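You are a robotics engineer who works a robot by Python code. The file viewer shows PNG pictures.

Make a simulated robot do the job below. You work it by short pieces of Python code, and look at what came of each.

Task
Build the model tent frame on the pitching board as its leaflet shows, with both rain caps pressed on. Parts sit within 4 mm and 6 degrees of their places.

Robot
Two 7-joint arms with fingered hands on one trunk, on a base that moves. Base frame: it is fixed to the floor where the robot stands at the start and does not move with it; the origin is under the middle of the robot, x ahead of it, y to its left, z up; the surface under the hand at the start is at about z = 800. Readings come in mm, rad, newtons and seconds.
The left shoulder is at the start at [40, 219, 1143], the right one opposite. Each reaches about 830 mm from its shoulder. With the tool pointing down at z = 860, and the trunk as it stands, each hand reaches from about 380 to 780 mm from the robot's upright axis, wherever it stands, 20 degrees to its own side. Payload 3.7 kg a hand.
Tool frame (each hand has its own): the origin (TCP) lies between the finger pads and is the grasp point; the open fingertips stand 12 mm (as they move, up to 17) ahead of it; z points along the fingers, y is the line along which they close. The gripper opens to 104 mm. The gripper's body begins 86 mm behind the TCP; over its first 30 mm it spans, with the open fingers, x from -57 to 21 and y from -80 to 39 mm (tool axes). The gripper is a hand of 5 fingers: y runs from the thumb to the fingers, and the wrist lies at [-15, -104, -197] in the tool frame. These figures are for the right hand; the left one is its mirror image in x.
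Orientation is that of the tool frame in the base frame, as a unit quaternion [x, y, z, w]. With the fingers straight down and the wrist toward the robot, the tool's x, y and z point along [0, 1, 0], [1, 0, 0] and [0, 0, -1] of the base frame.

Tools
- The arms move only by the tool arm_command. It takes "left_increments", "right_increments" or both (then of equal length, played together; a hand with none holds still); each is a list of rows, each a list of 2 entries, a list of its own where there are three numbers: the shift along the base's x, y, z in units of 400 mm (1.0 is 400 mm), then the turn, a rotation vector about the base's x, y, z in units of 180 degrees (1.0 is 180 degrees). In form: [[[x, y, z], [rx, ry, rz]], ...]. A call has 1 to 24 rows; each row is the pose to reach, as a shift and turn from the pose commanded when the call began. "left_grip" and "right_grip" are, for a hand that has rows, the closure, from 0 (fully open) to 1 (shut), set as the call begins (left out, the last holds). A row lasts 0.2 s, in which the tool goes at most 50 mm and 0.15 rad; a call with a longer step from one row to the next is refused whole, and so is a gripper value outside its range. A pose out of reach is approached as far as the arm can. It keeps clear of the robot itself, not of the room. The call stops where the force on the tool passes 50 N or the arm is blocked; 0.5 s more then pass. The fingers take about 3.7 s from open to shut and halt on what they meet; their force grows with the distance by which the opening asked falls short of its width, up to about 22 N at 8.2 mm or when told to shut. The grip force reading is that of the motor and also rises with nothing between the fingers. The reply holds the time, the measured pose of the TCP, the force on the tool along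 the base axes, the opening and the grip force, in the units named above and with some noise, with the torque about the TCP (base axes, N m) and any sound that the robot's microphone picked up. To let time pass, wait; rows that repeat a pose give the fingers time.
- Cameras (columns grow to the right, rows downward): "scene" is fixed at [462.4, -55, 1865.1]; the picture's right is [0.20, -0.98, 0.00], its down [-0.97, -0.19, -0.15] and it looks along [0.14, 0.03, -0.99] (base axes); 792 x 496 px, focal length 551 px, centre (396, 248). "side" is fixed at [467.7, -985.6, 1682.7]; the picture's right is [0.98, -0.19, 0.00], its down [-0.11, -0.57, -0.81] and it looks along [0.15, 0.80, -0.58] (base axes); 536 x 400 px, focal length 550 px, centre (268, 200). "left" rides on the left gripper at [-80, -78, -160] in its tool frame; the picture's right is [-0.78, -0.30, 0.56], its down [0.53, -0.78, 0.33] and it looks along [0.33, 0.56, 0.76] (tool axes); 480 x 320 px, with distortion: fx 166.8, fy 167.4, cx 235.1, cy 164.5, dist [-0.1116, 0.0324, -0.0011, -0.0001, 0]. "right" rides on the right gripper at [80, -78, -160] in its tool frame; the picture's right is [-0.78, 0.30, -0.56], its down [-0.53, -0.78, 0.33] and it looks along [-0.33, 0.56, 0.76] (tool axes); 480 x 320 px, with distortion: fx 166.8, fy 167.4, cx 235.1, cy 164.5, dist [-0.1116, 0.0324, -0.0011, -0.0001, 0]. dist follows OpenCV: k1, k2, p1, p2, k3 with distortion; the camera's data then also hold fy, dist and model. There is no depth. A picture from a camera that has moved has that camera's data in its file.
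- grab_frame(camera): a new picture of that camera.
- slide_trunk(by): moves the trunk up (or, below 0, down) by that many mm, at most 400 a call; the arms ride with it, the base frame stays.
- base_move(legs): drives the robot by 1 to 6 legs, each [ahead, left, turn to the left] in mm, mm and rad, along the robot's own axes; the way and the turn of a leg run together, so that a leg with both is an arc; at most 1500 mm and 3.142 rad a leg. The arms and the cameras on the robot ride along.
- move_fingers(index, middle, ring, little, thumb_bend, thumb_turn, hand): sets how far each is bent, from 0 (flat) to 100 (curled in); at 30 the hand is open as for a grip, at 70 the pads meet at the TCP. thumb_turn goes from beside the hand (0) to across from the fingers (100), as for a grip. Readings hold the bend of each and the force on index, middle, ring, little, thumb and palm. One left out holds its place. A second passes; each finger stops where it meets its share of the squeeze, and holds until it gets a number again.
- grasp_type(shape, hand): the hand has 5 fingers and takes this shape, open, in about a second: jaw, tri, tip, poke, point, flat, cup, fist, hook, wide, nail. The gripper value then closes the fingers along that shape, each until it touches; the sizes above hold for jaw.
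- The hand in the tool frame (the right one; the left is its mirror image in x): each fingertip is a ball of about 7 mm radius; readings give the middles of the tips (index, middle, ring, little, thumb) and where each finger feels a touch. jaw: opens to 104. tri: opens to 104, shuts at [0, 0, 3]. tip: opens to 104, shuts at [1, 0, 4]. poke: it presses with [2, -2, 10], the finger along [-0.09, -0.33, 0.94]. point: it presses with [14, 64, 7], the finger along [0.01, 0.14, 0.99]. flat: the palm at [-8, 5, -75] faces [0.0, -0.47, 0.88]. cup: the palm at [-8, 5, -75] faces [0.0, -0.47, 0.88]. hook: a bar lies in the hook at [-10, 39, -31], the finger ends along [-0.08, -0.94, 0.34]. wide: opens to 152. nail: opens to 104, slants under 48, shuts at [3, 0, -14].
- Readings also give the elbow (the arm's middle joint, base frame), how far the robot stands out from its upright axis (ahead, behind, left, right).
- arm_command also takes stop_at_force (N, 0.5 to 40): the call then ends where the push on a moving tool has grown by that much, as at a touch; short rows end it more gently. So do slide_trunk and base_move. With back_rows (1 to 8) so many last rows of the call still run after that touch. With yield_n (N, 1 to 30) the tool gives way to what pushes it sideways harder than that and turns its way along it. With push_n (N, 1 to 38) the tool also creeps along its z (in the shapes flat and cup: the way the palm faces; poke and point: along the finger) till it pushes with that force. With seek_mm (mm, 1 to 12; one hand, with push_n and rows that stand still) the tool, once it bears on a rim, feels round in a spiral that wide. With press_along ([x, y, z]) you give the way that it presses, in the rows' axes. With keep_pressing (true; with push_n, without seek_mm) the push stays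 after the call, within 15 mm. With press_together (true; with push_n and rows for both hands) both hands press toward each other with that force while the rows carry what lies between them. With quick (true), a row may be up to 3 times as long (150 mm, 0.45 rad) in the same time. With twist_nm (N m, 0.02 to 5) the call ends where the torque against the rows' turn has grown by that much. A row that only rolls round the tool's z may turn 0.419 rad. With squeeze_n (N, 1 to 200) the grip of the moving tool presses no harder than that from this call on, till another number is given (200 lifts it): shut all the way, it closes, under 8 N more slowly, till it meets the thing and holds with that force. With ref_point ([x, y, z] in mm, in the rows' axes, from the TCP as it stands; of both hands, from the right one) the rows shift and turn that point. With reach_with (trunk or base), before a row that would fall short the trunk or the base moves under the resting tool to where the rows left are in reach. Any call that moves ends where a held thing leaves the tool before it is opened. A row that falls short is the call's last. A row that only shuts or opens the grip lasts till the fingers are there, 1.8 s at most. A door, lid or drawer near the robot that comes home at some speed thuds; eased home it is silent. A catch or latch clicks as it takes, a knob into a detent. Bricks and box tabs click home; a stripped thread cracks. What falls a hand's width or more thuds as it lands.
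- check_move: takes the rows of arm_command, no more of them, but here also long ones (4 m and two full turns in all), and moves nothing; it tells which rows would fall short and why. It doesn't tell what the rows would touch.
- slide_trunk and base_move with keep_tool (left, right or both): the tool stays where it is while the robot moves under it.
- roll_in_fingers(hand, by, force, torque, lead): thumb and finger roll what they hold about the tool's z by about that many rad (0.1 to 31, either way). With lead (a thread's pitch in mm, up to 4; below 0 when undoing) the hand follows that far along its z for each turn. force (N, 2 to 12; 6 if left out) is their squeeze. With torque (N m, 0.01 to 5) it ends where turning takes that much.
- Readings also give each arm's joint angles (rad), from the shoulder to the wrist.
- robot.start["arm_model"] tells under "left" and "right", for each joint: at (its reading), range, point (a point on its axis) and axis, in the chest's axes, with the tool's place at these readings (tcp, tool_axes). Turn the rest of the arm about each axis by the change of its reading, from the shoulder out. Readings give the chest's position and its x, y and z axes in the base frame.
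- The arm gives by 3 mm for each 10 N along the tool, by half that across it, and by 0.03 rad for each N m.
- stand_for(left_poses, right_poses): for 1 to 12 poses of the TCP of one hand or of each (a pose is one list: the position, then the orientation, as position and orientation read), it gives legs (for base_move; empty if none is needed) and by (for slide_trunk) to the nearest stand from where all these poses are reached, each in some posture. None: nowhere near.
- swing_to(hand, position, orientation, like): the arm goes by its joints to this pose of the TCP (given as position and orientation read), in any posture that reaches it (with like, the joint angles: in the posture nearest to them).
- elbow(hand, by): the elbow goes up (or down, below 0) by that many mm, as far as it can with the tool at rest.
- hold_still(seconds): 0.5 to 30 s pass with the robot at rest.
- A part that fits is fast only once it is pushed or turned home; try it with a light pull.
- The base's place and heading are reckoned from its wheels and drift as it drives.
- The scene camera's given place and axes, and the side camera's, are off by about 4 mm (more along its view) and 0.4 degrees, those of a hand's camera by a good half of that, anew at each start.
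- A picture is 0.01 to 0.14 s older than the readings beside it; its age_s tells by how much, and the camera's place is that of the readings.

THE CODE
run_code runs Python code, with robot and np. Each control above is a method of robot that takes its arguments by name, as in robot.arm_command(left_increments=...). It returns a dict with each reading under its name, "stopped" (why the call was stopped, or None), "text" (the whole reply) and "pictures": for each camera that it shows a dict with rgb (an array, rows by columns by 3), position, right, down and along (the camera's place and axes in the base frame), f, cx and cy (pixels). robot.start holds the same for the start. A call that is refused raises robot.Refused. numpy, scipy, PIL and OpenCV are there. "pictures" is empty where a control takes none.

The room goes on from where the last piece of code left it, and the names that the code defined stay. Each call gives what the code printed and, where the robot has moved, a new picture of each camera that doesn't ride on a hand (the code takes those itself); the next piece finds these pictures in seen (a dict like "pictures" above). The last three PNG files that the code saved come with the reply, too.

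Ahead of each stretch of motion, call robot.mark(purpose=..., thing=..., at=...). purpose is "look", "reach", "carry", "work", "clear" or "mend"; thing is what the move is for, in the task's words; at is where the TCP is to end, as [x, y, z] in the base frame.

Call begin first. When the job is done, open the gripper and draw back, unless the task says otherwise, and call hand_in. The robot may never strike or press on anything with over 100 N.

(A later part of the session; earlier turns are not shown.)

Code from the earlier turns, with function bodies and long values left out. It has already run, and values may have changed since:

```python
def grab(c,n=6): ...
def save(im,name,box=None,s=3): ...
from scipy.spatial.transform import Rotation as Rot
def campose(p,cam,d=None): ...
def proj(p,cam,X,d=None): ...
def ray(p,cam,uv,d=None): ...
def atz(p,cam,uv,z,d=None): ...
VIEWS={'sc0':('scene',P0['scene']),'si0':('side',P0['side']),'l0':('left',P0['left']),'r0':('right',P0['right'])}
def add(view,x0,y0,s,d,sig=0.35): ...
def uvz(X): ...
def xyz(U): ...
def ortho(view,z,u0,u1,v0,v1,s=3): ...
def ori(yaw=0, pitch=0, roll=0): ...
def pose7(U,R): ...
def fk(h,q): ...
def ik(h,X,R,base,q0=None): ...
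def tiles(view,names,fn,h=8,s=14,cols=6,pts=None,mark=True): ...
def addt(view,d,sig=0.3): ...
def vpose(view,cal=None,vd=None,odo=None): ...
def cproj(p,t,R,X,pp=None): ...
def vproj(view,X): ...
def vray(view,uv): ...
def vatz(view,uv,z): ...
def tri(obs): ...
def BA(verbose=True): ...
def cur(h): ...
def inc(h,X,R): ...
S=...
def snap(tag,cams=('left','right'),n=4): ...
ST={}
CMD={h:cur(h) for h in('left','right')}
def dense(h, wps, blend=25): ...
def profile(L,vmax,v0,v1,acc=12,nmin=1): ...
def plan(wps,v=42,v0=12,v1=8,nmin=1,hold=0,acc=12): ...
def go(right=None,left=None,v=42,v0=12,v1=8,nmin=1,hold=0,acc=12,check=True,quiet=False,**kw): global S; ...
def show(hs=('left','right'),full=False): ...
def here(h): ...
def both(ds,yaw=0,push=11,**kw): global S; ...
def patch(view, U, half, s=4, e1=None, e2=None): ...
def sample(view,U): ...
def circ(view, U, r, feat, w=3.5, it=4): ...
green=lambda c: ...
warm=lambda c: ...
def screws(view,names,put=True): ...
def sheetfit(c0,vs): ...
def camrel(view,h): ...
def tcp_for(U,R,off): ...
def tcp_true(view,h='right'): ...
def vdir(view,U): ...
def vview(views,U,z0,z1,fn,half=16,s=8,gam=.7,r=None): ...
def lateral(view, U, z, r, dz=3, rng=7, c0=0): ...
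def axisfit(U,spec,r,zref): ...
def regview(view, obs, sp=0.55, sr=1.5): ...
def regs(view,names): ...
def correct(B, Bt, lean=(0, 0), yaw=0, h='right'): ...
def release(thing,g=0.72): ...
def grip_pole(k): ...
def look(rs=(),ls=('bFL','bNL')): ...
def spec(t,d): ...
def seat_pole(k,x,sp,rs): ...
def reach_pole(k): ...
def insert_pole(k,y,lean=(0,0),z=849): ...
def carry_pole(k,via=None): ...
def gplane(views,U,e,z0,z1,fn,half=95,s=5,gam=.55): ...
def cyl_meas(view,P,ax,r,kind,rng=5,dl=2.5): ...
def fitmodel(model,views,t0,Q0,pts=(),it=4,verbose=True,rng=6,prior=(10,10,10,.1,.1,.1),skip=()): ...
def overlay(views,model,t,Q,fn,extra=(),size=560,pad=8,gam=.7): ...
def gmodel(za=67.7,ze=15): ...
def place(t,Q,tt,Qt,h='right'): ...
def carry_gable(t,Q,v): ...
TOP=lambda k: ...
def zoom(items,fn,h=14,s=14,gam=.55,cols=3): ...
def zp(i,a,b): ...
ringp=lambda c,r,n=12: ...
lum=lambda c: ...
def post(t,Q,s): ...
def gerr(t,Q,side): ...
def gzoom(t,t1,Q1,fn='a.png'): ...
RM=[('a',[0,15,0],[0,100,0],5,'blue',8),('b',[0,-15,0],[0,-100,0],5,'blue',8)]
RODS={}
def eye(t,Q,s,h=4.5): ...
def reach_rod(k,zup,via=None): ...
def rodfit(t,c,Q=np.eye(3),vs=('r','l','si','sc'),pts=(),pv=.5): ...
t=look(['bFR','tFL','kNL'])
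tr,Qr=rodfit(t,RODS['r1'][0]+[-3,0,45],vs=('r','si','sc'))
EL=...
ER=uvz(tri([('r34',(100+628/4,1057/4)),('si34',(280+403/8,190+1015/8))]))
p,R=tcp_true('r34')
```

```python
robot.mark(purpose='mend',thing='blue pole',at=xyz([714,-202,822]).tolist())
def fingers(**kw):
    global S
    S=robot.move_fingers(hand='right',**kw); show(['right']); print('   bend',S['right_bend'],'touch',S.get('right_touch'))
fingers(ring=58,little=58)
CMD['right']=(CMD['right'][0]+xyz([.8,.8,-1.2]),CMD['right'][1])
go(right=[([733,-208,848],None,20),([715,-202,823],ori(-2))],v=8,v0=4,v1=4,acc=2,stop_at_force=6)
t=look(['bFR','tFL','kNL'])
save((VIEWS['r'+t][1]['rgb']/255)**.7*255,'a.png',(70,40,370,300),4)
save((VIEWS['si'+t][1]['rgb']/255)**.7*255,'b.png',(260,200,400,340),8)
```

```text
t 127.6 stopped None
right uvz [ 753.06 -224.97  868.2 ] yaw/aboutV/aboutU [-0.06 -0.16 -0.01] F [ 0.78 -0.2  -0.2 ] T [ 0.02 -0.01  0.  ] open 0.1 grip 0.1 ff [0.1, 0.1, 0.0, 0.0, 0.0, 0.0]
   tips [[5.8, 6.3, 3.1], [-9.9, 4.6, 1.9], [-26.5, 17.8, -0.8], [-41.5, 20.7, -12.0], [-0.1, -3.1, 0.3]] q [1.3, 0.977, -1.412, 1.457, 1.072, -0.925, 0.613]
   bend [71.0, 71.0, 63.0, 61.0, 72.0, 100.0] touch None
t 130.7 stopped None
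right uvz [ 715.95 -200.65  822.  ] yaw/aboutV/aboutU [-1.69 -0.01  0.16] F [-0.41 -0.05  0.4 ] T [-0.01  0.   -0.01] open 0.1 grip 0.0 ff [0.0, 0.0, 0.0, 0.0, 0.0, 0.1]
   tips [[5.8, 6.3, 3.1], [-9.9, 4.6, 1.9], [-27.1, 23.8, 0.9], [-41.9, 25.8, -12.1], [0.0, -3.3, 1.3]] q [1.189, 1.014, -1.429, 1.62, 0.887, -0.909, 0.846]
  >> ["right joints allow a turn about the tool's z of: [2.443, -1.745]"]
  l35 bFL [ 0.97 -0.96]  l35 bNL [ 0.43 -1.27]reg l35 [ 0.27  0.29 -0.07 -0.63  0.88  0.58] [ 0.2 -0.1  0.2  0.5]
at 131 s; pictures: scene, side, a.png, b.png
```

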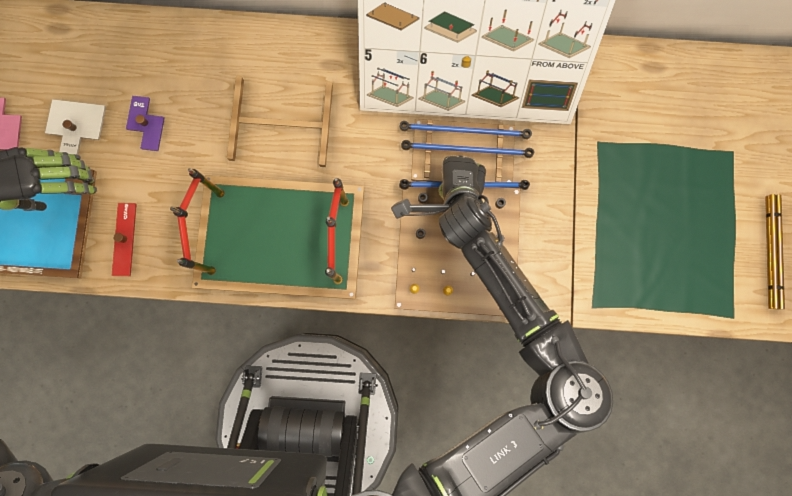

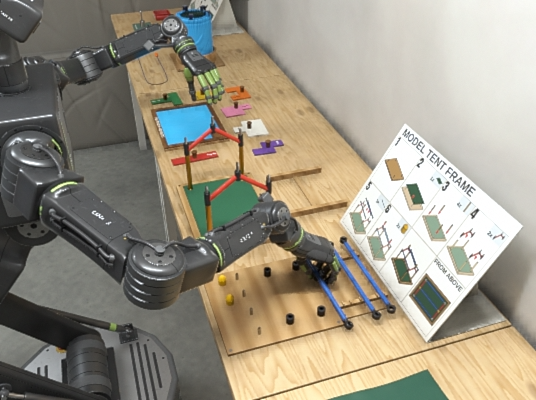

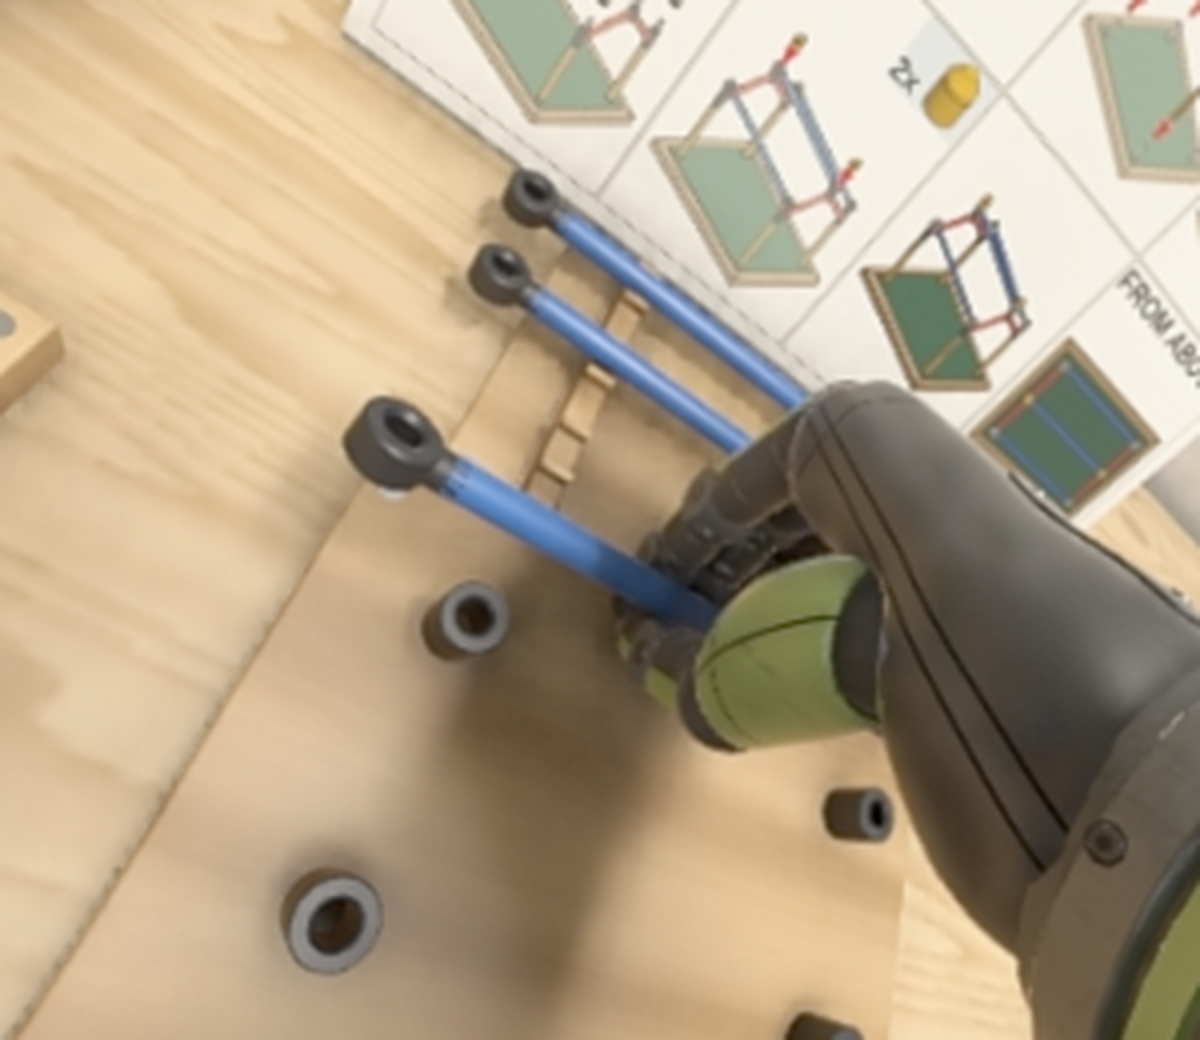

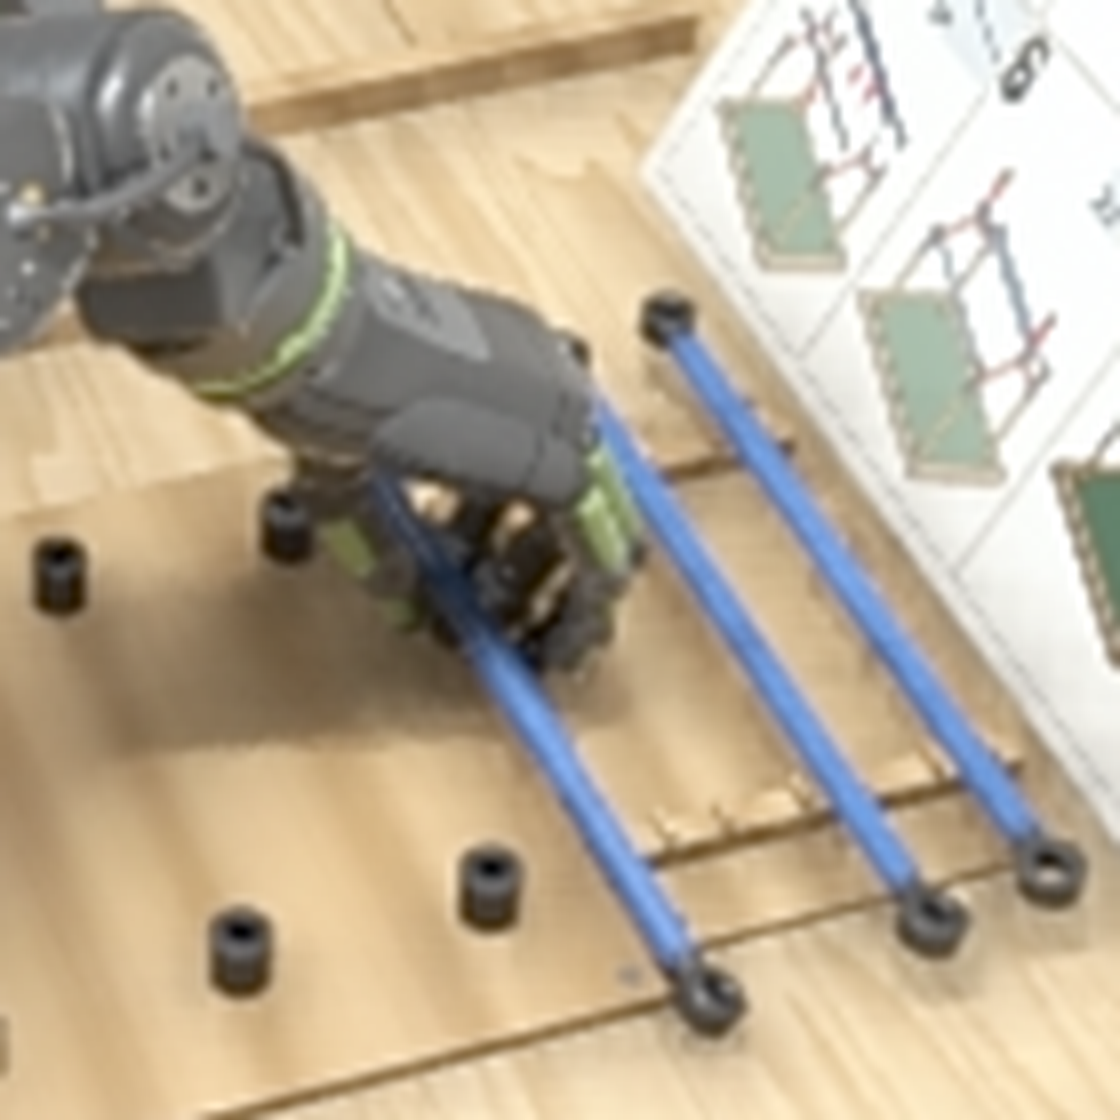

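```python
ER=uvz(tri([('sc35',(524.3,184.5)),('si35',(260+711/8,200+1000/8))]))
EL=uvz(tri([('sc35',(404.3,184.5)),('r35',(70+394/4,40+443/4))])); print(EL,ER)
def frame_from(EL,ER):
    y=(EL-ER)/np.linalg.norm(EL-ER); x=np.cross(y,[0,0,1.]); x/=np.linalg.norm(x); return (EL+ER)/2,np.array([x,y,np.cross(x,y)]).T
c,Q=frame_from(EL,ER)
tr,Qr=rodfit('35',c,Q,vs=('r','si','sc'))
RDRAW=[([0,-108,0],[0,108,0],5)]+[([0,s*120,-5],[0,s*120,5],9) for s in(1,-1)]
for s in (120,75,30,0,-75,-110,-120): print(s,tr+Qr@[0,s,0])
overlay([c+'35' for c in('r','si','sc')],RDRAW,tr,Qr,'a.png',size=650)
```

```text
[ 710.11 -116.81  851.57] [ 737.35 -350.27  808.08]
   r35 {'a': [-0.1, -0.1, -0.0, 0.0, 0.1]}
   si35 {'b': [-0.1, -0.3, -0.2, 0.1, 0.0, 0.0, 0.0, 0.1]}
   sc35 {'a': [0.7, 0.0, -0.1, -0.1, -0.1], 'b': [0.3, 0.1, -0.2, -0.0, -0.1, 0.1]}
pose [ 723.58 -233.54  830.03] yaw/aboutV/aboutU [5.95 1.1  9.39] sd [0.42 0.5  1.  ] [0.72 0.06 0.29]
120 [ 711.15 -115.82  849.74]
75 [ 715.81 -159.97  842.35]
30 [ 720.47 -204.11  834.96]
0 [ 723.58 -233.54  830.03]
-75 [ 731.35 -307.11  817.72]
-110 [ 734.97 -341.45  811.97]
-120 [ 736.01 -351.26  810.33]
at 131 s; pictures: a.png
```

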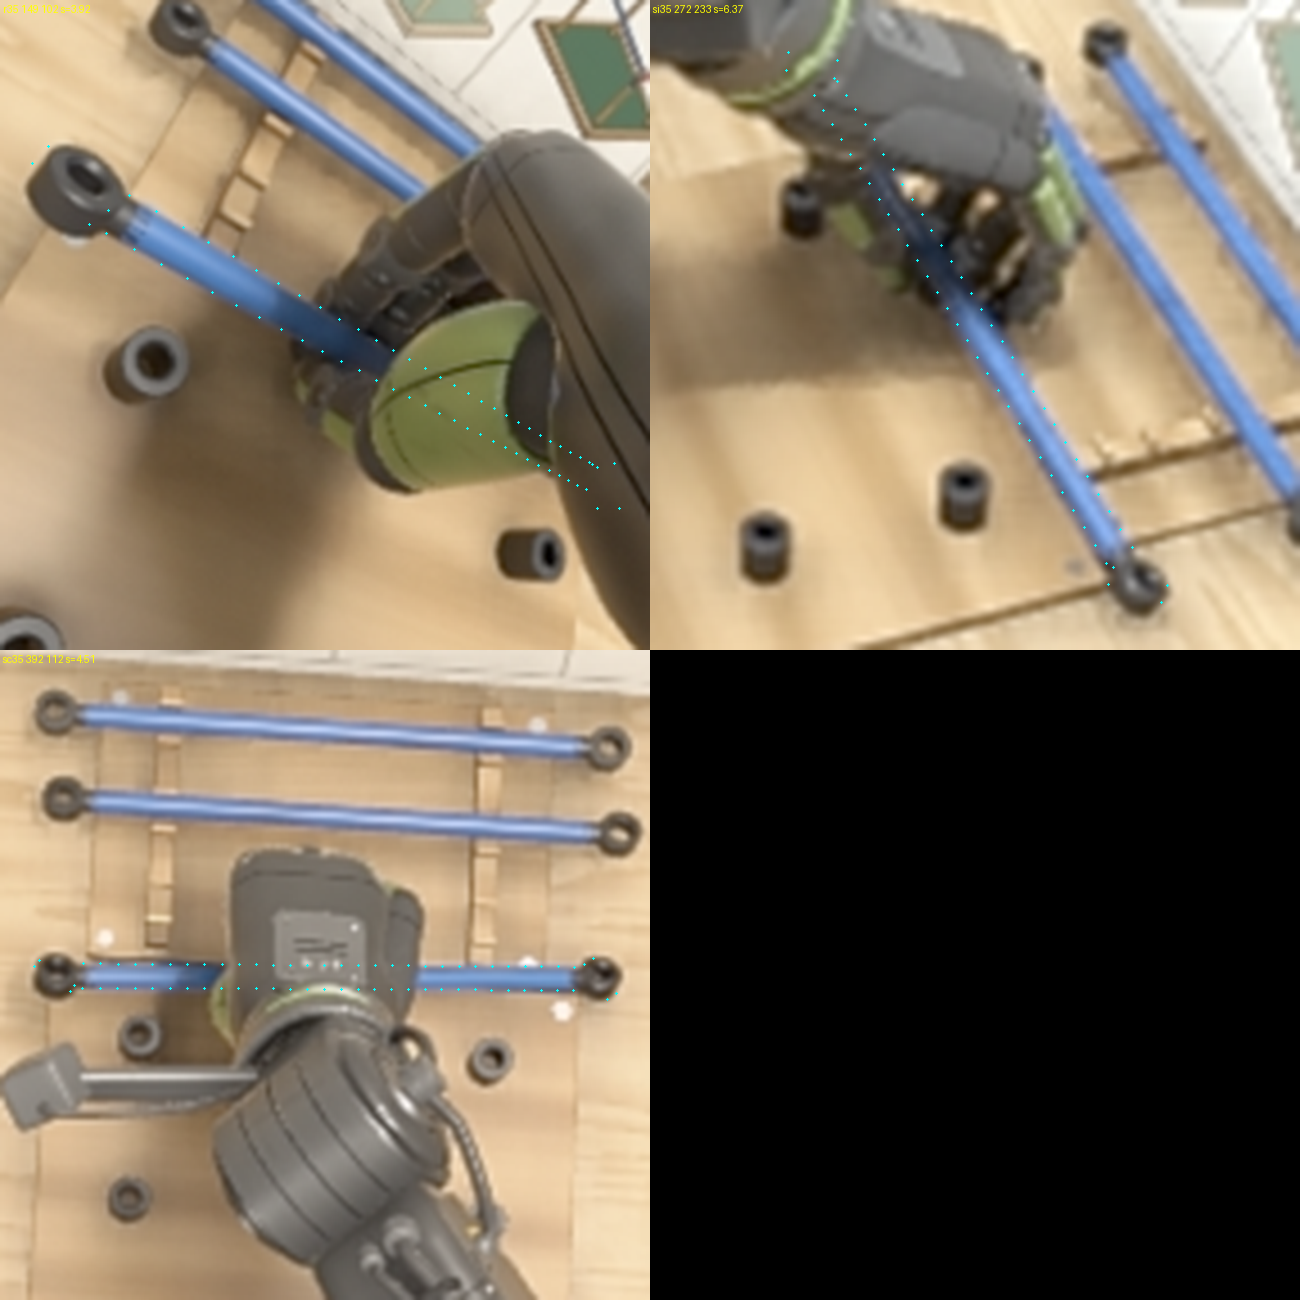

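```python
go(right=[(here('right')+[-2,0,-1],ori(1))],nmin=5,right_grip=0.76,check=False)
t=look(['bFR','kNL'])
tr,Qr=rodfit(t,[722,-233.5,813],Rot.from_euler('z',6,degrees=True).as_matrix(),vs=('r','si','sc'))
overlay([c+t for c in('r','si','sc')],RDRAW,tr,Qr,'a.png',size=650)
```

```text
t 132.0 stopped None
right uvz [ 712.37 -201.79  820.8 ] yaw/aboutV/aboutU [1.   0.07 0.09] F [-0.59  0.08 -0.2 ] T [-0.02  0.    0.  ] open 24.9 grip 0.1 ff [0.0, 0.0, 0.0, 0.0, 0.0, 0.0]
   tips [[6.3, 20.1, 3.7], [-10.7, 20.1, 4.5], [-27.6, 19.9, 1.0], [-42.4, 22.8, -11.7], [0.3, -20.8, 3.7]] q [1.187, 1.026, -1.433, 1.618, 0.92, -0.878, 0.78]
  >> ["right joints allow a turn about the tool's z of: [2.443, -1.745]"]
  r36 bFR [-0.26  0.32]  r36 kNL [0.16 0.35]reg r36 [ 0.16  0.06  0.22 -0.53  0.26  0.63] [ 0.3 -0.5 -0.3  0.7]
  l36 bFL [ 0.85 -0.9 ]  l36 bNL [ 0.48 -1.04]reg l36 [ 0.25  0.24 -0.1  -0.56  0.83  0.42] [0.1 0.  0.3 0.3]
   r36 {'a': [0.1, -0.1, -0.1, -0.1, 0.5, -0.0, -0.2]}
   si36 {'a': [-0.1, -0.1, 0.0, 0.4], 'b': [0.0, -0.0, 0.0, -0.0, -0.2, -0.3, 0.2, 0.2]}
   sc36 {'a': [0.4, -0.1, -0.1, 0.0, -0.1], 'b': [-0.1, 0.0, -0.4, -0.1, 0.2, 0.2]}
pose [ 721.97 -233.5   814.03] yaw/aboutV/aboutU [7.76 0.   0.17] sd [0.37 0.5  0.85] [0.72 0.06 0.28]
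at 132 s; pictures: scene, side, a.png
```

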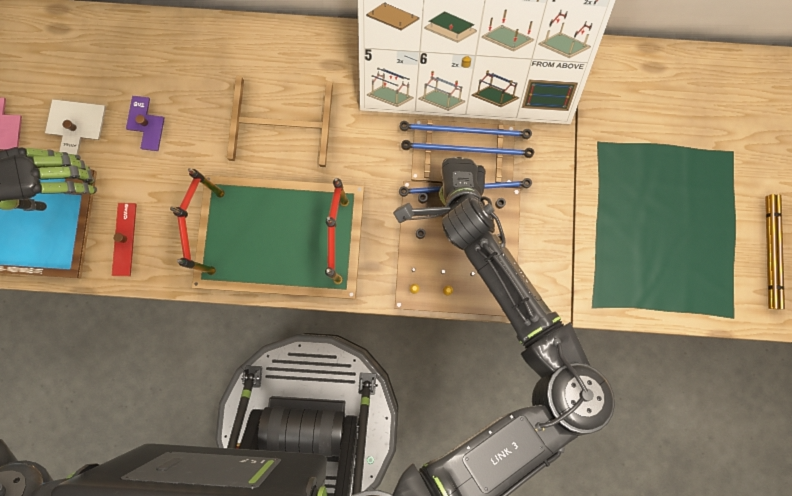

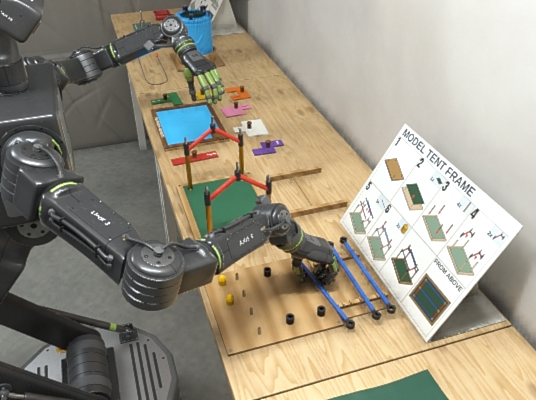

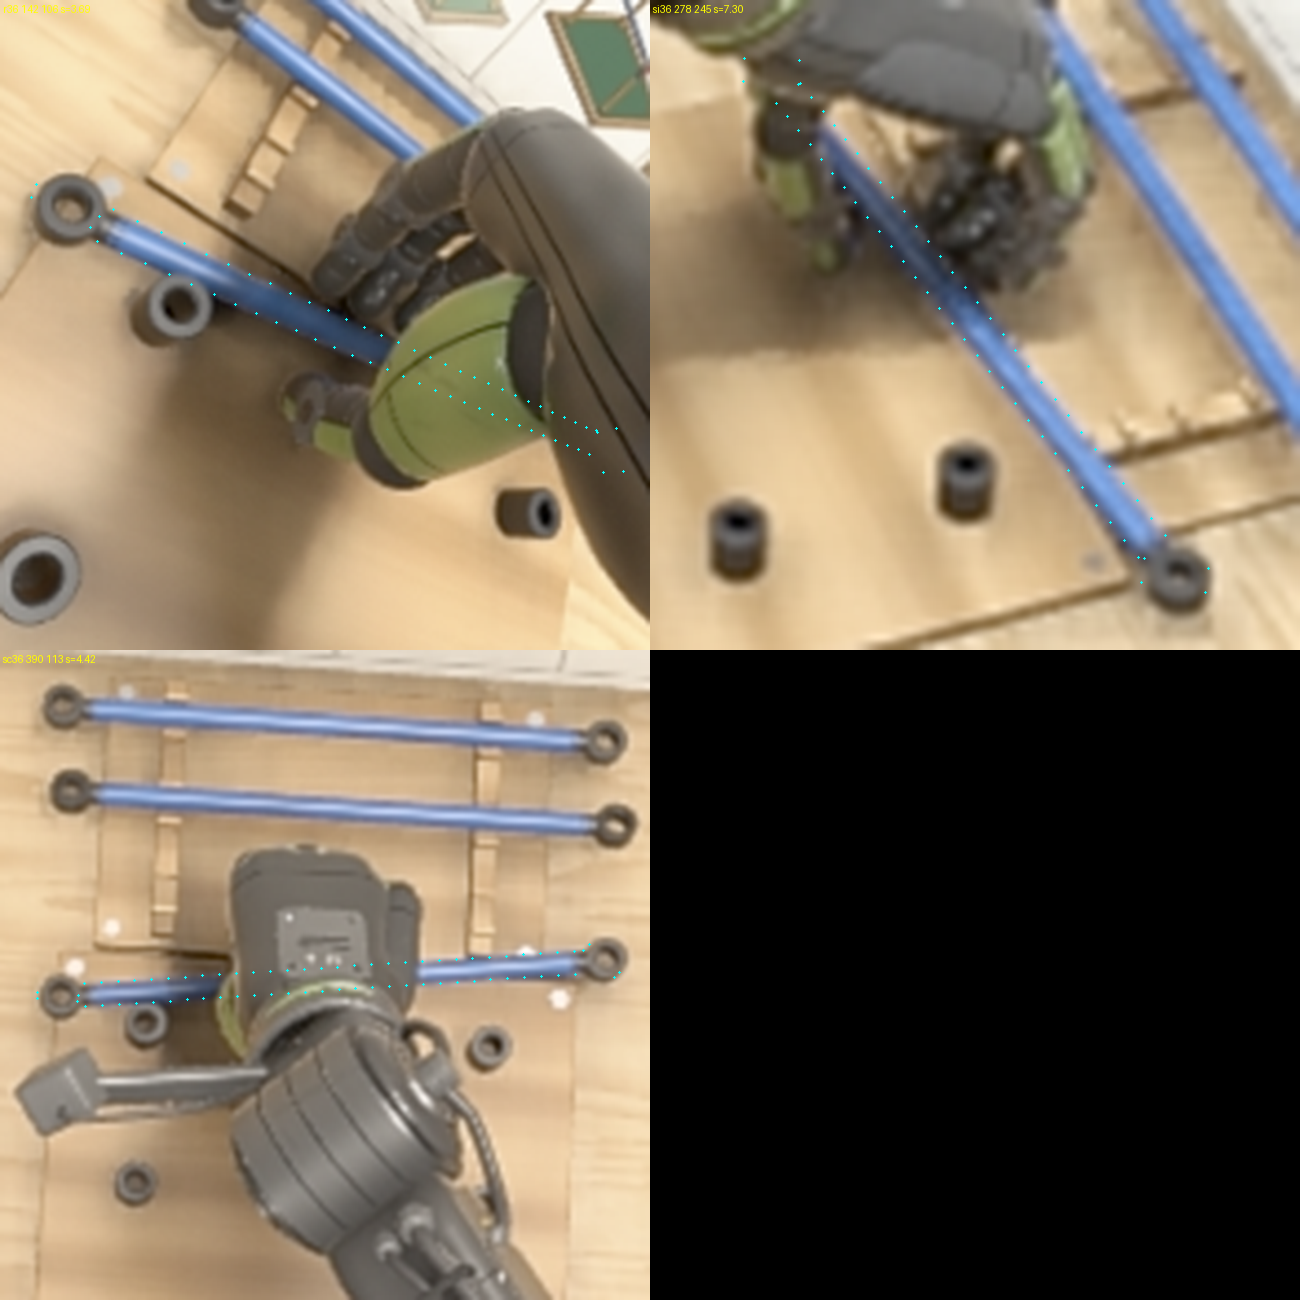

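```python
Rr=ori(7.8); T=tcp_for([722,-233.5,813.3],Rr,[-2.5,-0.3,4.7])
go(right=[(T+[0,0,2.5],Rr,2),(T,Rr)],v=5,v0=4,v1=2,acc=2,stop_at_force=3)
t=look(['bFR','kNL']); p,R=tcp_true('r'+t); print('rod in tool',R.T@(xyz([722,-233.5,813.3])-p))
fingers(index=71,middle=69,thumb_bend=70)
t=look(['bFR','kNL'])
tr,Qr=rodfit(t,tr,Qr,vs=('r','si','sc'))
save((VIEWS['r'+t][1]['rgb']/255)**.7*255,'a.png',(100,100,300,260),6)
```

```text
t 134.6 stopped stopped in row 9 (right hand): the force on the tool changed by as much as was asked; the commanded pose now lies on the row's line, as far along as the tool got
right uvz [ 721.01 -229.27  820.2 ] yaw/aboutV/aboutU [ 7.68 -0.32 -0.04] F [-0.3  -0.77  0.8 ] T [ 0.    0.02 -0.02] open 25.1 grip 0.1 ff [0.0, 0.0, 0.0, 0.0, 0.4, 0.0]
   tips [[6.3, 20.1, 3.7], [-10.7, 20.1, 4.5], [-27.6, 19.9, 1.0], [-42.4, 22.8, -11.7], [0.4, -20.2, 2.9]] q [1.19, 1.052, -1.429, 1.513, 1.105, -0.766, 0.48]
  >> ['right_touch: [-, -, -, -, [4.3, -24.3, 12.3]]', "right joints allow a turn about the tool's z of: [2.443, -1.396]", "stopped in row 9 (right hand): the force on the tool changed by as much as was asked; the commanded pose now lies on the row's line, as far along as the tool got"]
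  r37 bFR [ 1.37 -0.27]  r37 kNL [ 1.73 -0.46]reg r37 [-0.87  0.52 -0.41 -0.63 -1.46 -0.25] [-0.1 -0.2 -0.5  0.6]
  l37 bFL [ 0.97 -1.16]  l37 bNL [ 0.22 -1.5 ]reg l37 [ 0.25  0.38 -0.   -0.84  0.76  0.68] [ 0.4 -0.1  0.1  0.6]
rod in tool [-4.2  -0.16  7.58]
t 135.9 stopped None
right uvz [ 722.25 -229.03  821.3 ] yaw/aboutV/aboutU [ 7.67 -0.25  0.05] F [0.56 1.14 2.8 ] T [ 0.03  0.01 -0.06] open 6.8 grip 3.2 ff [1.9, 0.4, 0.1, 0.0, 4.2, 0.1]
   tips [[5.9, 6.3, 2.5], [-10.9, 8.6, 4.5], [-27.6, 19.9, 1.0], [-42.4, 22.8, -11.7], [-2.4, -12.8, 4.7]] q [1.192, 1.052, -1.429, 1.513, 1.107, -0.768, 0.48]
   bend [70.0, 69.0, 60.0, 60.0, 71.0, 100.0] touch [[6.0, 2.8, 5.8], [-11.3, 3.2, 6.5], None, None, [-0.9, -10.7, 10.1]]
  r38 bFR [0.5  0.73]  r38 kNL [0.97 0.75]reg r38 [ 0.04  0.64  0.04 -1.11 -0.07  0.21] [ 0.1 -0.4 -0.2  1.1]
  l38 bFL [ 1.03 -0.77]  l38 bNL [ 0.31 -1.12]reg l38 [ 0.26  0.25  0.01 -0.49  0.8   0.54] [ 0.4 -0.2  0.   0.5]
   r38 {'a': [-0.0, 0.1, -0.0, 0.0, 0.0, 0.4, -0.1], 'b': [1.7, -0.1, -0.1]}
   si38 {'a': [-1.1], 'b': [-0.2, -0.3, 0.1, 0.2, -0.3, 0.3, 0.2]}
   sc38 {'a': [-0.3, -0.0, -0.0, -0.1, 0.3, 0.1, -0.2], 'b': [-0.2, -0.0, 0.2]}
pose [ 720.35 -233.5   814.64] yaw/aboutV/aboutU [8.14 0.   0.1 ] sd [0.4  0.5  0.94] [0.75 0.06 0.3 ]
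at 136 s; pictures: scene, side, a.png
```

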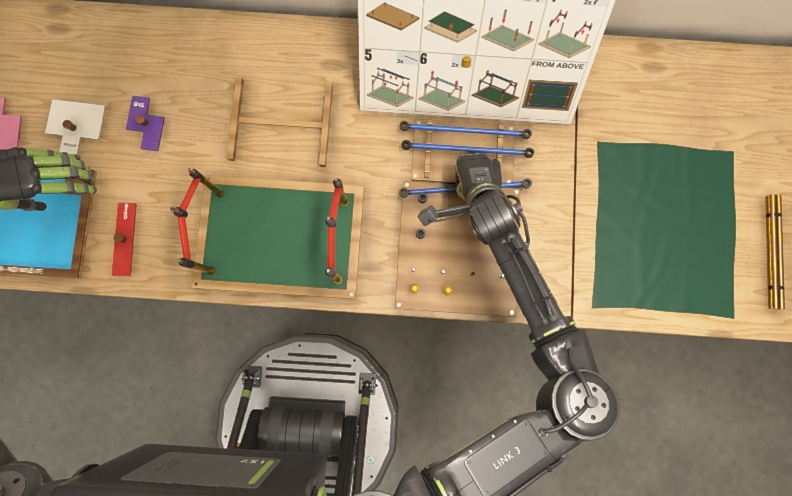

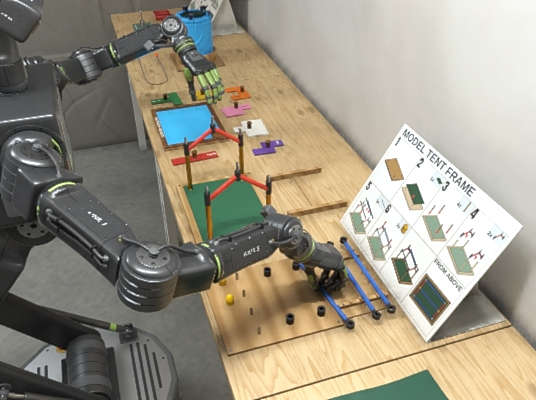

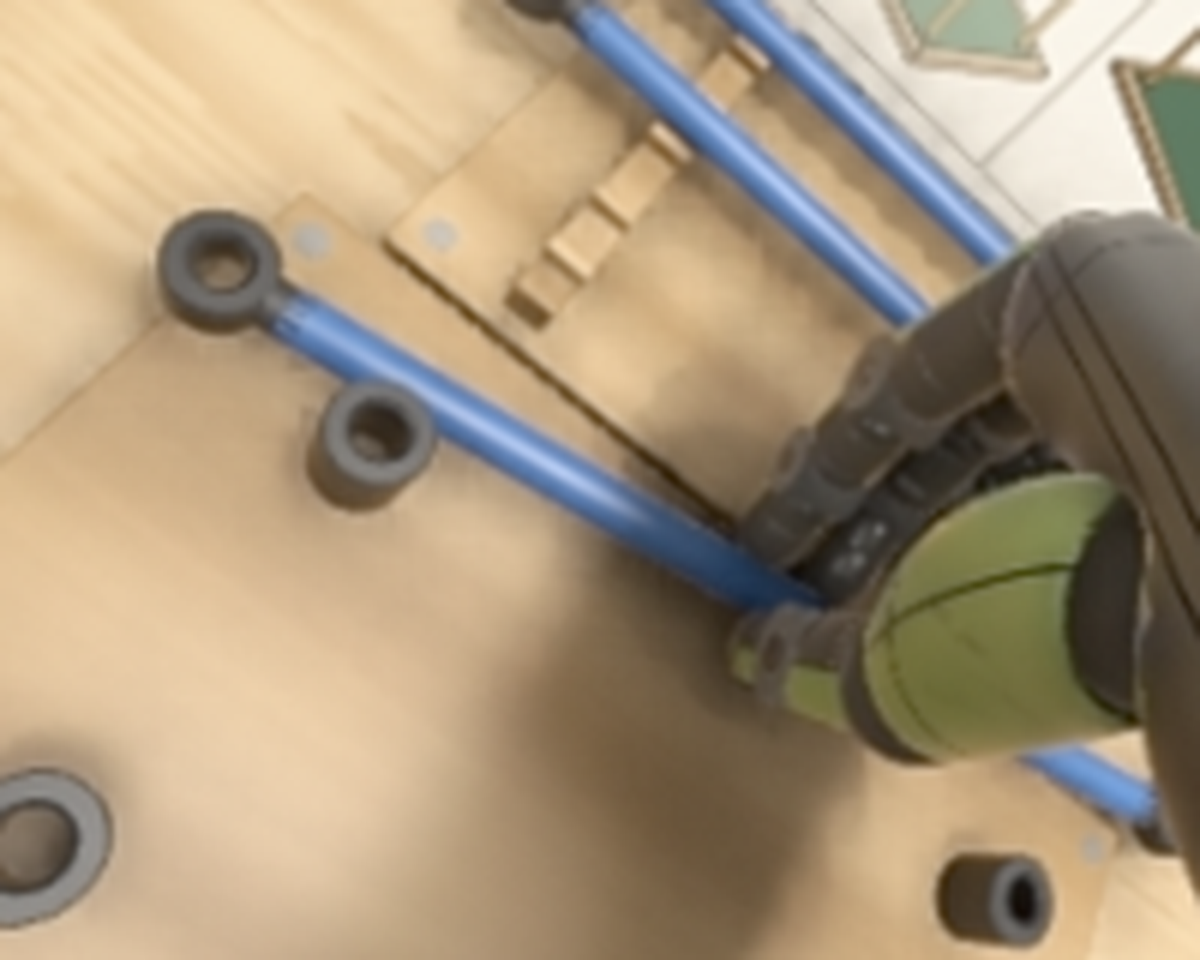

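```python
fingers(index=73,middle=71,thumb_bend=73)
go(right=[(here('right')+[0,0,8],None)],v=3,v0=1.5,v1=3,acc=1,check=False)
print(S['right_bend'])
t=look(['bFR','kNL'])
tr,Qr=rodfit(t,tr+[0,0,6],Qr,vs=('r','si','sc'))
save((VIEWS['r'+t][1]['rgb']/255)**.7*255,'a.png',(100,100,300,260),6)
```

```text
t 136.8 stopped None
right uvz [ 722.13 -229.22  821.8 ] yaw/aboutV/aboutU [ 7.84 -0.32 -0.04] F [-0.79  0.11  3.8 ] T [ 0.    0.   -0.02] open 4.2 grip 11.2 ff [5.6, 5.6, 0.0, 0.1, 10.7, 0.0]
   tips [[6.7, 5.7, 2.8], [-12.6, 7.5, 2.7], [-27.6, 19.9, 1.0], [-42.4, 22.8, -11.7], [-3.8, -11.1, 4.2]] q [1.192, 1.054, -1.428, 1.513, 1.107, -0.768, 0.478]
   bend [71.0, 71.0, 60.0, 60.0, 70.0, 100.0] touch [[6.6, 2.1, 6.1], [-13.8, 3.5, 8.2], None, None, [-2.0, -5.7, 6.9]]
t 138.0 stopped stopped in row 4 (right hand): the held thing left the tool; the commanded pose is now the measured one
right uvz [ 722.   -230.92  826.2 ] yaw/aboutV/aboutU [ 7.68 -0.32 -0.04] F [-0.11 -0.09  1.1 ] T [-0.01 -0.01  0.02] open 0.1 grip 0.1 ff [0.0, 0.0, 0.0, 0.0, 0.0, 0.1]
   tips [[5.9, 4.0, 1.6], [-10.9, 5.0, 1.6], [-27.6, 19.9, 1.0], [-42.4, 22.8, -11.7], [-2.7, -5.4, 1.5]] q [1.201, 1.058, -1.422, 1.517, 1.115, -0.782, 0.471]
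  >> ["right joints allow a turn about the tool's z of: [2.443, -1.396]", 'stopped in row 4 (right hand): the held thing left the tool; the commanded pose is now the measured one']
[72.0, 71.0, 60.0, 60.0, 72.0, 100.0]
  r39 kNL [ 1.28 -0.84]reg r39 [-0.95  0.18 -0.27 -0.2  -1.3  -0.26] [-0.6  0.1]
  l39 bFL [ 1.14 -1.05]  l39 bNL [ 0.43 -1.43]reg l39 [ 0.31  0.33 -0.04 -0.69  0.97  0.66] [ 0.3 -0.2  0.1  0.6]
   r39 {'a': [-0.1, -0.0, -0.0, 0.0, -0.0, 0.3, 0.5, -0.1], 'b': [2.1, -0.1, -0.2]}
   si39 {'a': [-1.8, -0.4, 0.2], 'b': [0.3, 0.1, -0.3, -0.0, -0.0, -0.4, 0.2, 0.2]}
   sc39 {'a': [-0.2, -0.1, -0.0, -0.0, 0.1, 0.1, -0.2], 'b': [-0.3, -0.0, 0.2]}
pose [ 720.89 -233.5   814.32] yaw/aboutV/aboutU [8.08 0.   0.16] sd [0.39 0.5  0.9 ] [0.72 0.06 0.3 ]
at 138 s; pictures: scene, side, a.png
```

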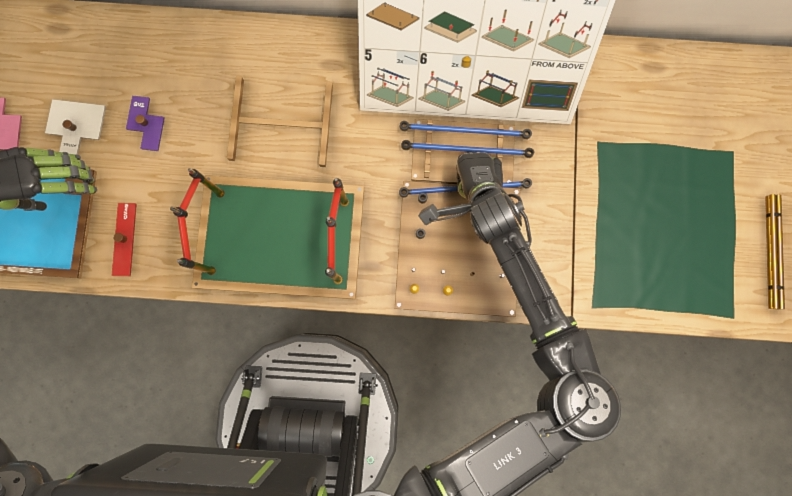

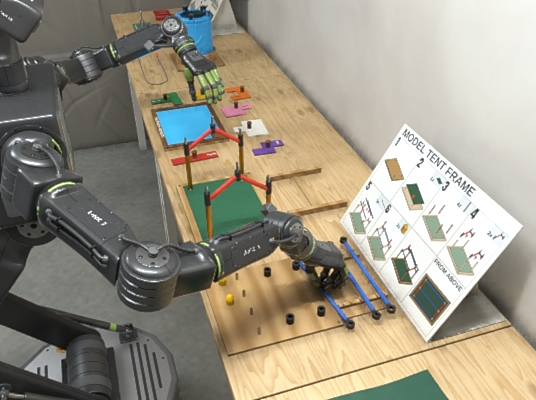

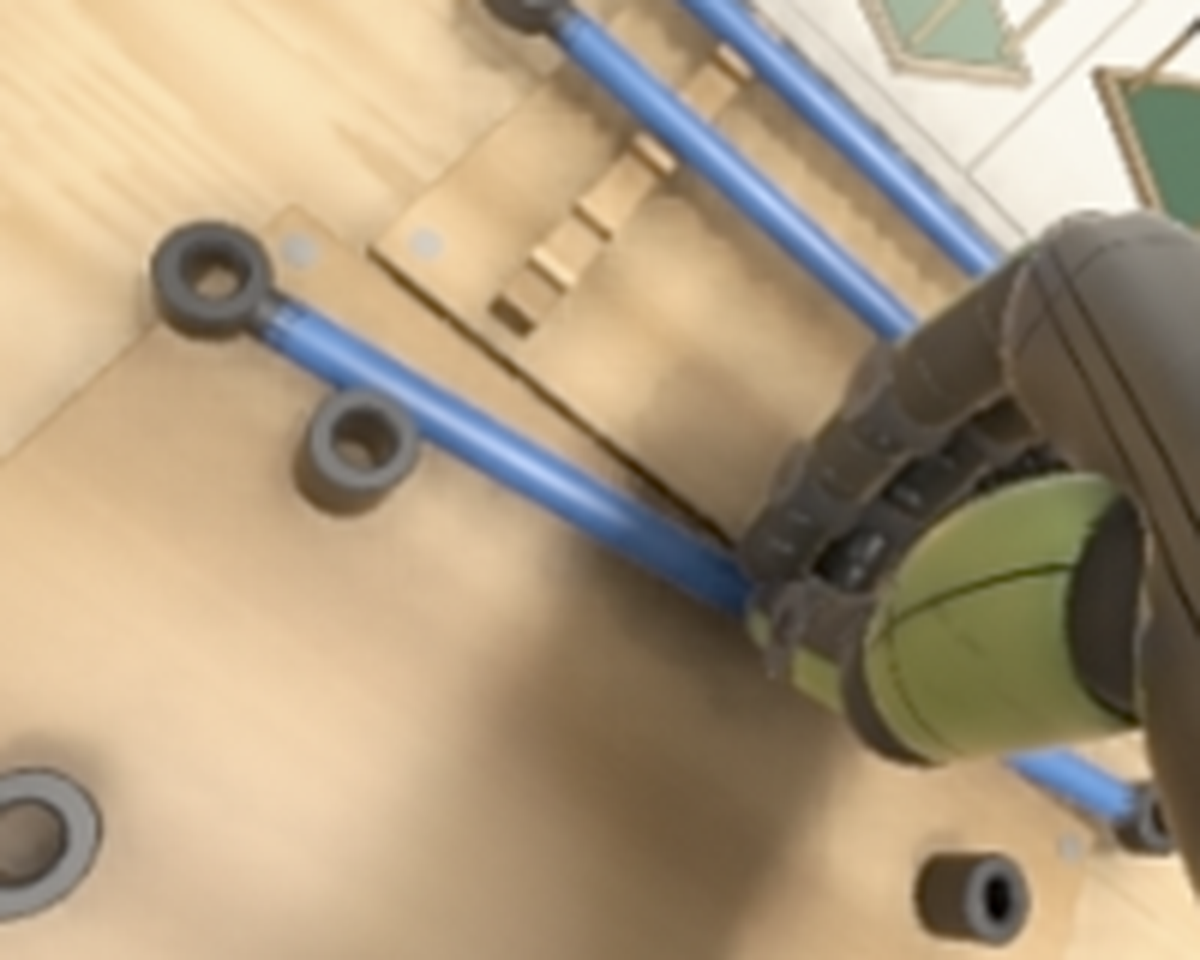

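```python
fingers(index=64,middle=63,thumb_bend=64)
Rr=ori(8,-10); RC=np.array([720.9,-233.5,813.3]); T=tcp_for(RC,Rr,[-2.5,-1.2,2.5])
go(right=[(T+[0,0,9],Rr,3),(T,Rr)],v=12,v0=10,v1=1.5,acc=1.5,stop_at_force=3)
t=look(['bFR','kNL']); p,R=tcp_true('r'+t); print('rod in tool',R.T@(xyz(RC)-p),S['right_bend'])
save((VIEWS['r'+t][1]['rgb']/255)**.7*255,'a.png',(100,100,300,260),6)
```

```text
t 138.9 stopped None
right uvz [ 721.83 -230.69  826.5 ] yaw/aboutV/aboutU [ 7.68 -0.32 -0.04] F [-0.46  0.36 -0.2 ] T [-0.01  0.02 -0.03] open 16.0 grip 0.1 ff [0.0, 0.0, 0.1, 0.0, 0.1, 0.0]
   tips [[5.1, 14.6, 3.8], [-11.5, 16.2, 3.9], [-27.6, 19.9, 1.0], [-42.4, 22.8, -11.7], [-2.7, -15.0, 2.9]] q [1.201, 1.058, -1.422, 1.518, 1.115, -0.782, 0.473]
   bend [64.0, 63.0, 60.0, 60.0, 64.0, 100.0] touch None
t 141.3 stopped stopped in row 9 (right hand): the force on the tool changed by as much as was asked; the commanded pose now lies on the row's line, as far along as the tool got
right uvz [ 723.22 -228.56  820.6 ] yaw/aboutV/aboutU [8.23 9.57 0.1 ] F [ 0.78 -1.72  1.4 ] T [ 0.02 -0.04  0.02] open 16.1 grip 0.6 ff [1.6, 0.0, 0.0, 0.1, 0.0, 0.0]
   tips [[5.1, 14.6, 3.8], [-11.5, 16.2, 3.9], [-27.6, 19.9, 1.0], [-42.4, 22.8, -11.7], [-2.7, -15.0, 2.9]] q [1.25, 0.951, -1.424, 1.354, 1.269, -0.958, 0.321]
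  >> ['right_touch: [[9.8, 15.0, 11.5], -, -, -, -]', "right joints allow a turn about the tool's z of: [2.094, -1.047]", "stopped in row 9 (right hand): the force on the tool changed by as much as was asked; the commanded pose now lies on the row's line, as far along as the tool got"]
  r40 bFR [-0.13 -0.17]  r40 kNL [ 0.15 -0.17]reg r40 [-0.13 -0.1   0.05 -0.15 -0.2   0.52] [ 0.2 -0.3 -0.4  0.3]
  l40 bFL [ 0.96 -1.21]  l40 bNL [ 0.1  -1.42]reg l40 [ 0.23  0.37  0.04 -0.88  0.67  0.6 ] [ 0.5 -0.1 -0.1  0.6]
rod in tool [-3.29 -1.49  8.38] [64.0, 63.0, 60.0, 60.0, 64.0, 100.0]
at 141 s; pictures: scene, side, a.png
```

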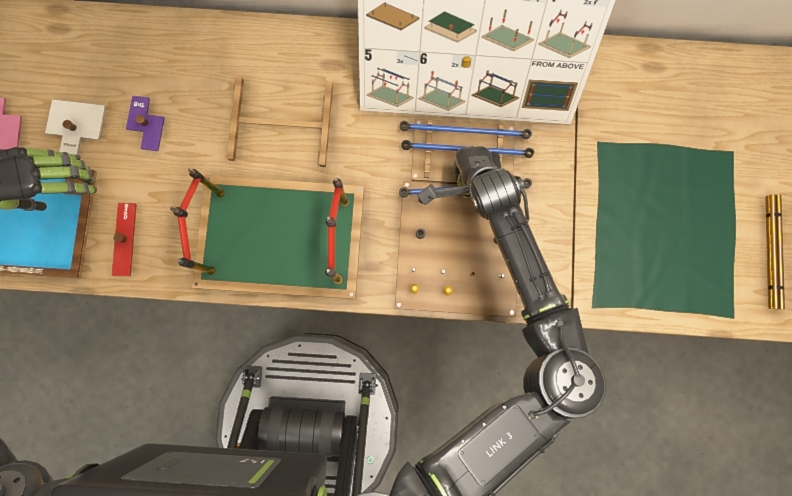

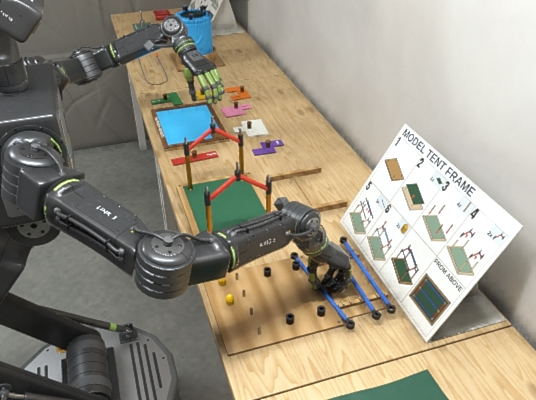

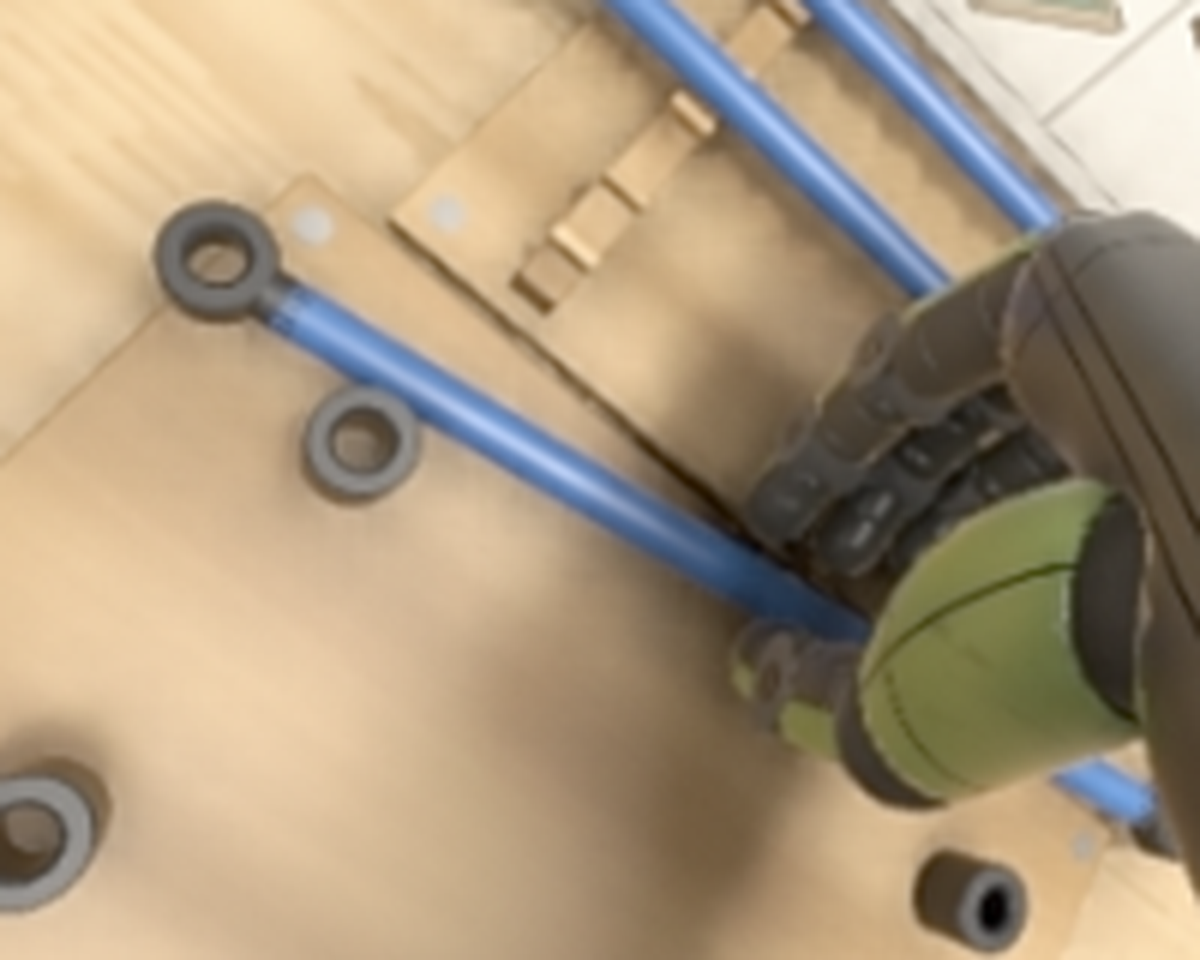

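```python
fingers(index=66,middle=65,thumb_bend=66)
Rr=ori(8,-3); T=tcp_for(RC,Rr,[-2.8,0.2,4.0])
go(right=[(T+[0,0,5.5],Rr,2),(T,Rr)],v=10,v0=10,v1=1,acc=1.5,stop_at_force=4)
t=look(['bFR','kNL']); p,R=tcp_true('r'+t); print('rod in tool',R.T@(xyz(RC)-p),S['right_bend'])
tr,Qr=rodfit(t,tr,Qr,vs=('r','si','sc'))
```

```text
t 142.5 stopped None
right uvz [ 722.02 -230.01  820.3 ] yaw/aboutV/aboutU [ 8.   10.31  0.1 ] F [ 0.05 -0.41 -1.5 ] T [ 0.01  0.02 -0.02] open 12.1 grip 0.1 ff [0.1, 0.0, 0.0, 0.0, 0.0, 0.0]
   tips [[5.9, 12.9, 4.0], [-11.3, 14.4, 4.2], [-27.6, 19.9, 1.0], [-42.4, 22.8, -11.7], [-3.3, -13.4, 3.7]] q [1.251, 0.949, -1.426, 1.351, 1.274, -0.967, 0.318]
   bend [66.0, 65.0, 60.0, 60.0, 66.0, 100.0] touch None
t 145.0 stopped stopped in row 8 (right hand): the force on the tool changed by as much as was asked; the commanded pose now lies on the row's line, as far along as the tool got
right uvz [ 719.5  -233.01  820.3 ] yaw/aboutV/aboutU [ 7.85  3.53 -0.09] F [0.42 0.15 0.8 ] T [0.   0.01 0.  ] open 9.7 grip 0.6 ff [1.2, 0.0, 0.0, 0.1, 0.0, 0.0]
   tips [[5.3, 11.1, 4.4], [-11.3, 14.4, 4.2], [-27.6, 19.9, 1.0], [-42.4, 22.8, -11.7], [-1.0, -13.2, 2.8]] q [1.203, 1.025, -1.414, 1.464, 1.169, -0.843, 0.412]
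  >> ['right_touch: [[4.7, 10.1, 10.3], -, -, -, -]', "right joints allow a turn about the tool's z of: [2.269, -1.222]", "stopped in row 8 (right hand): the force on the tool changed by as much as was asked; the commanded pose now lies on the row's line, as far along as the tool got"]
  r41 bFR [-0.3   1.24]  r41 kNL [-0.13  1.08]reg r41 [ 0.5   0.34  0.54 -0.76  1.06  0.12] [ 0.2 -0.   0.1  0.3]
  l41 bFL [ 0.74 -0.91]  l41 bNL [ 0.36 -1.42]reg l41 [ 0.23  0.33 -0.09 -0.66  0.74  0.73] [ 0.  -0.2  0.3  0.6]
rod in tool [-2.27  1.55  6.71] [67.0, 65.0, 60.0, 60.0, 66.0, 100.0]
   r41 {'a': [-0.1, -0.1, -0.1, -0.1, -0.0, 0.2, -0.1], 'b': [1.3, 0.1]}
   si41 {'a': [-0.3, 0.5], 'b': [-0.1, -0.2, -0.1, 0.1, -0.5, 0.1, 0.0]}
   sc41 {'a': [0.1, -0.1, 0.0, -0.0, 0.2, 0.4, -0.3], 'b': [-0.4, 0.0]}
pose [ 719.58 -233.5   814.24] yaw/aboutV/aboutU [8.1  0.   0.13] sd [0.43 0.5  1.05] [0.84 0.06 0.34]
at 145 s; pictures: scene, side
```

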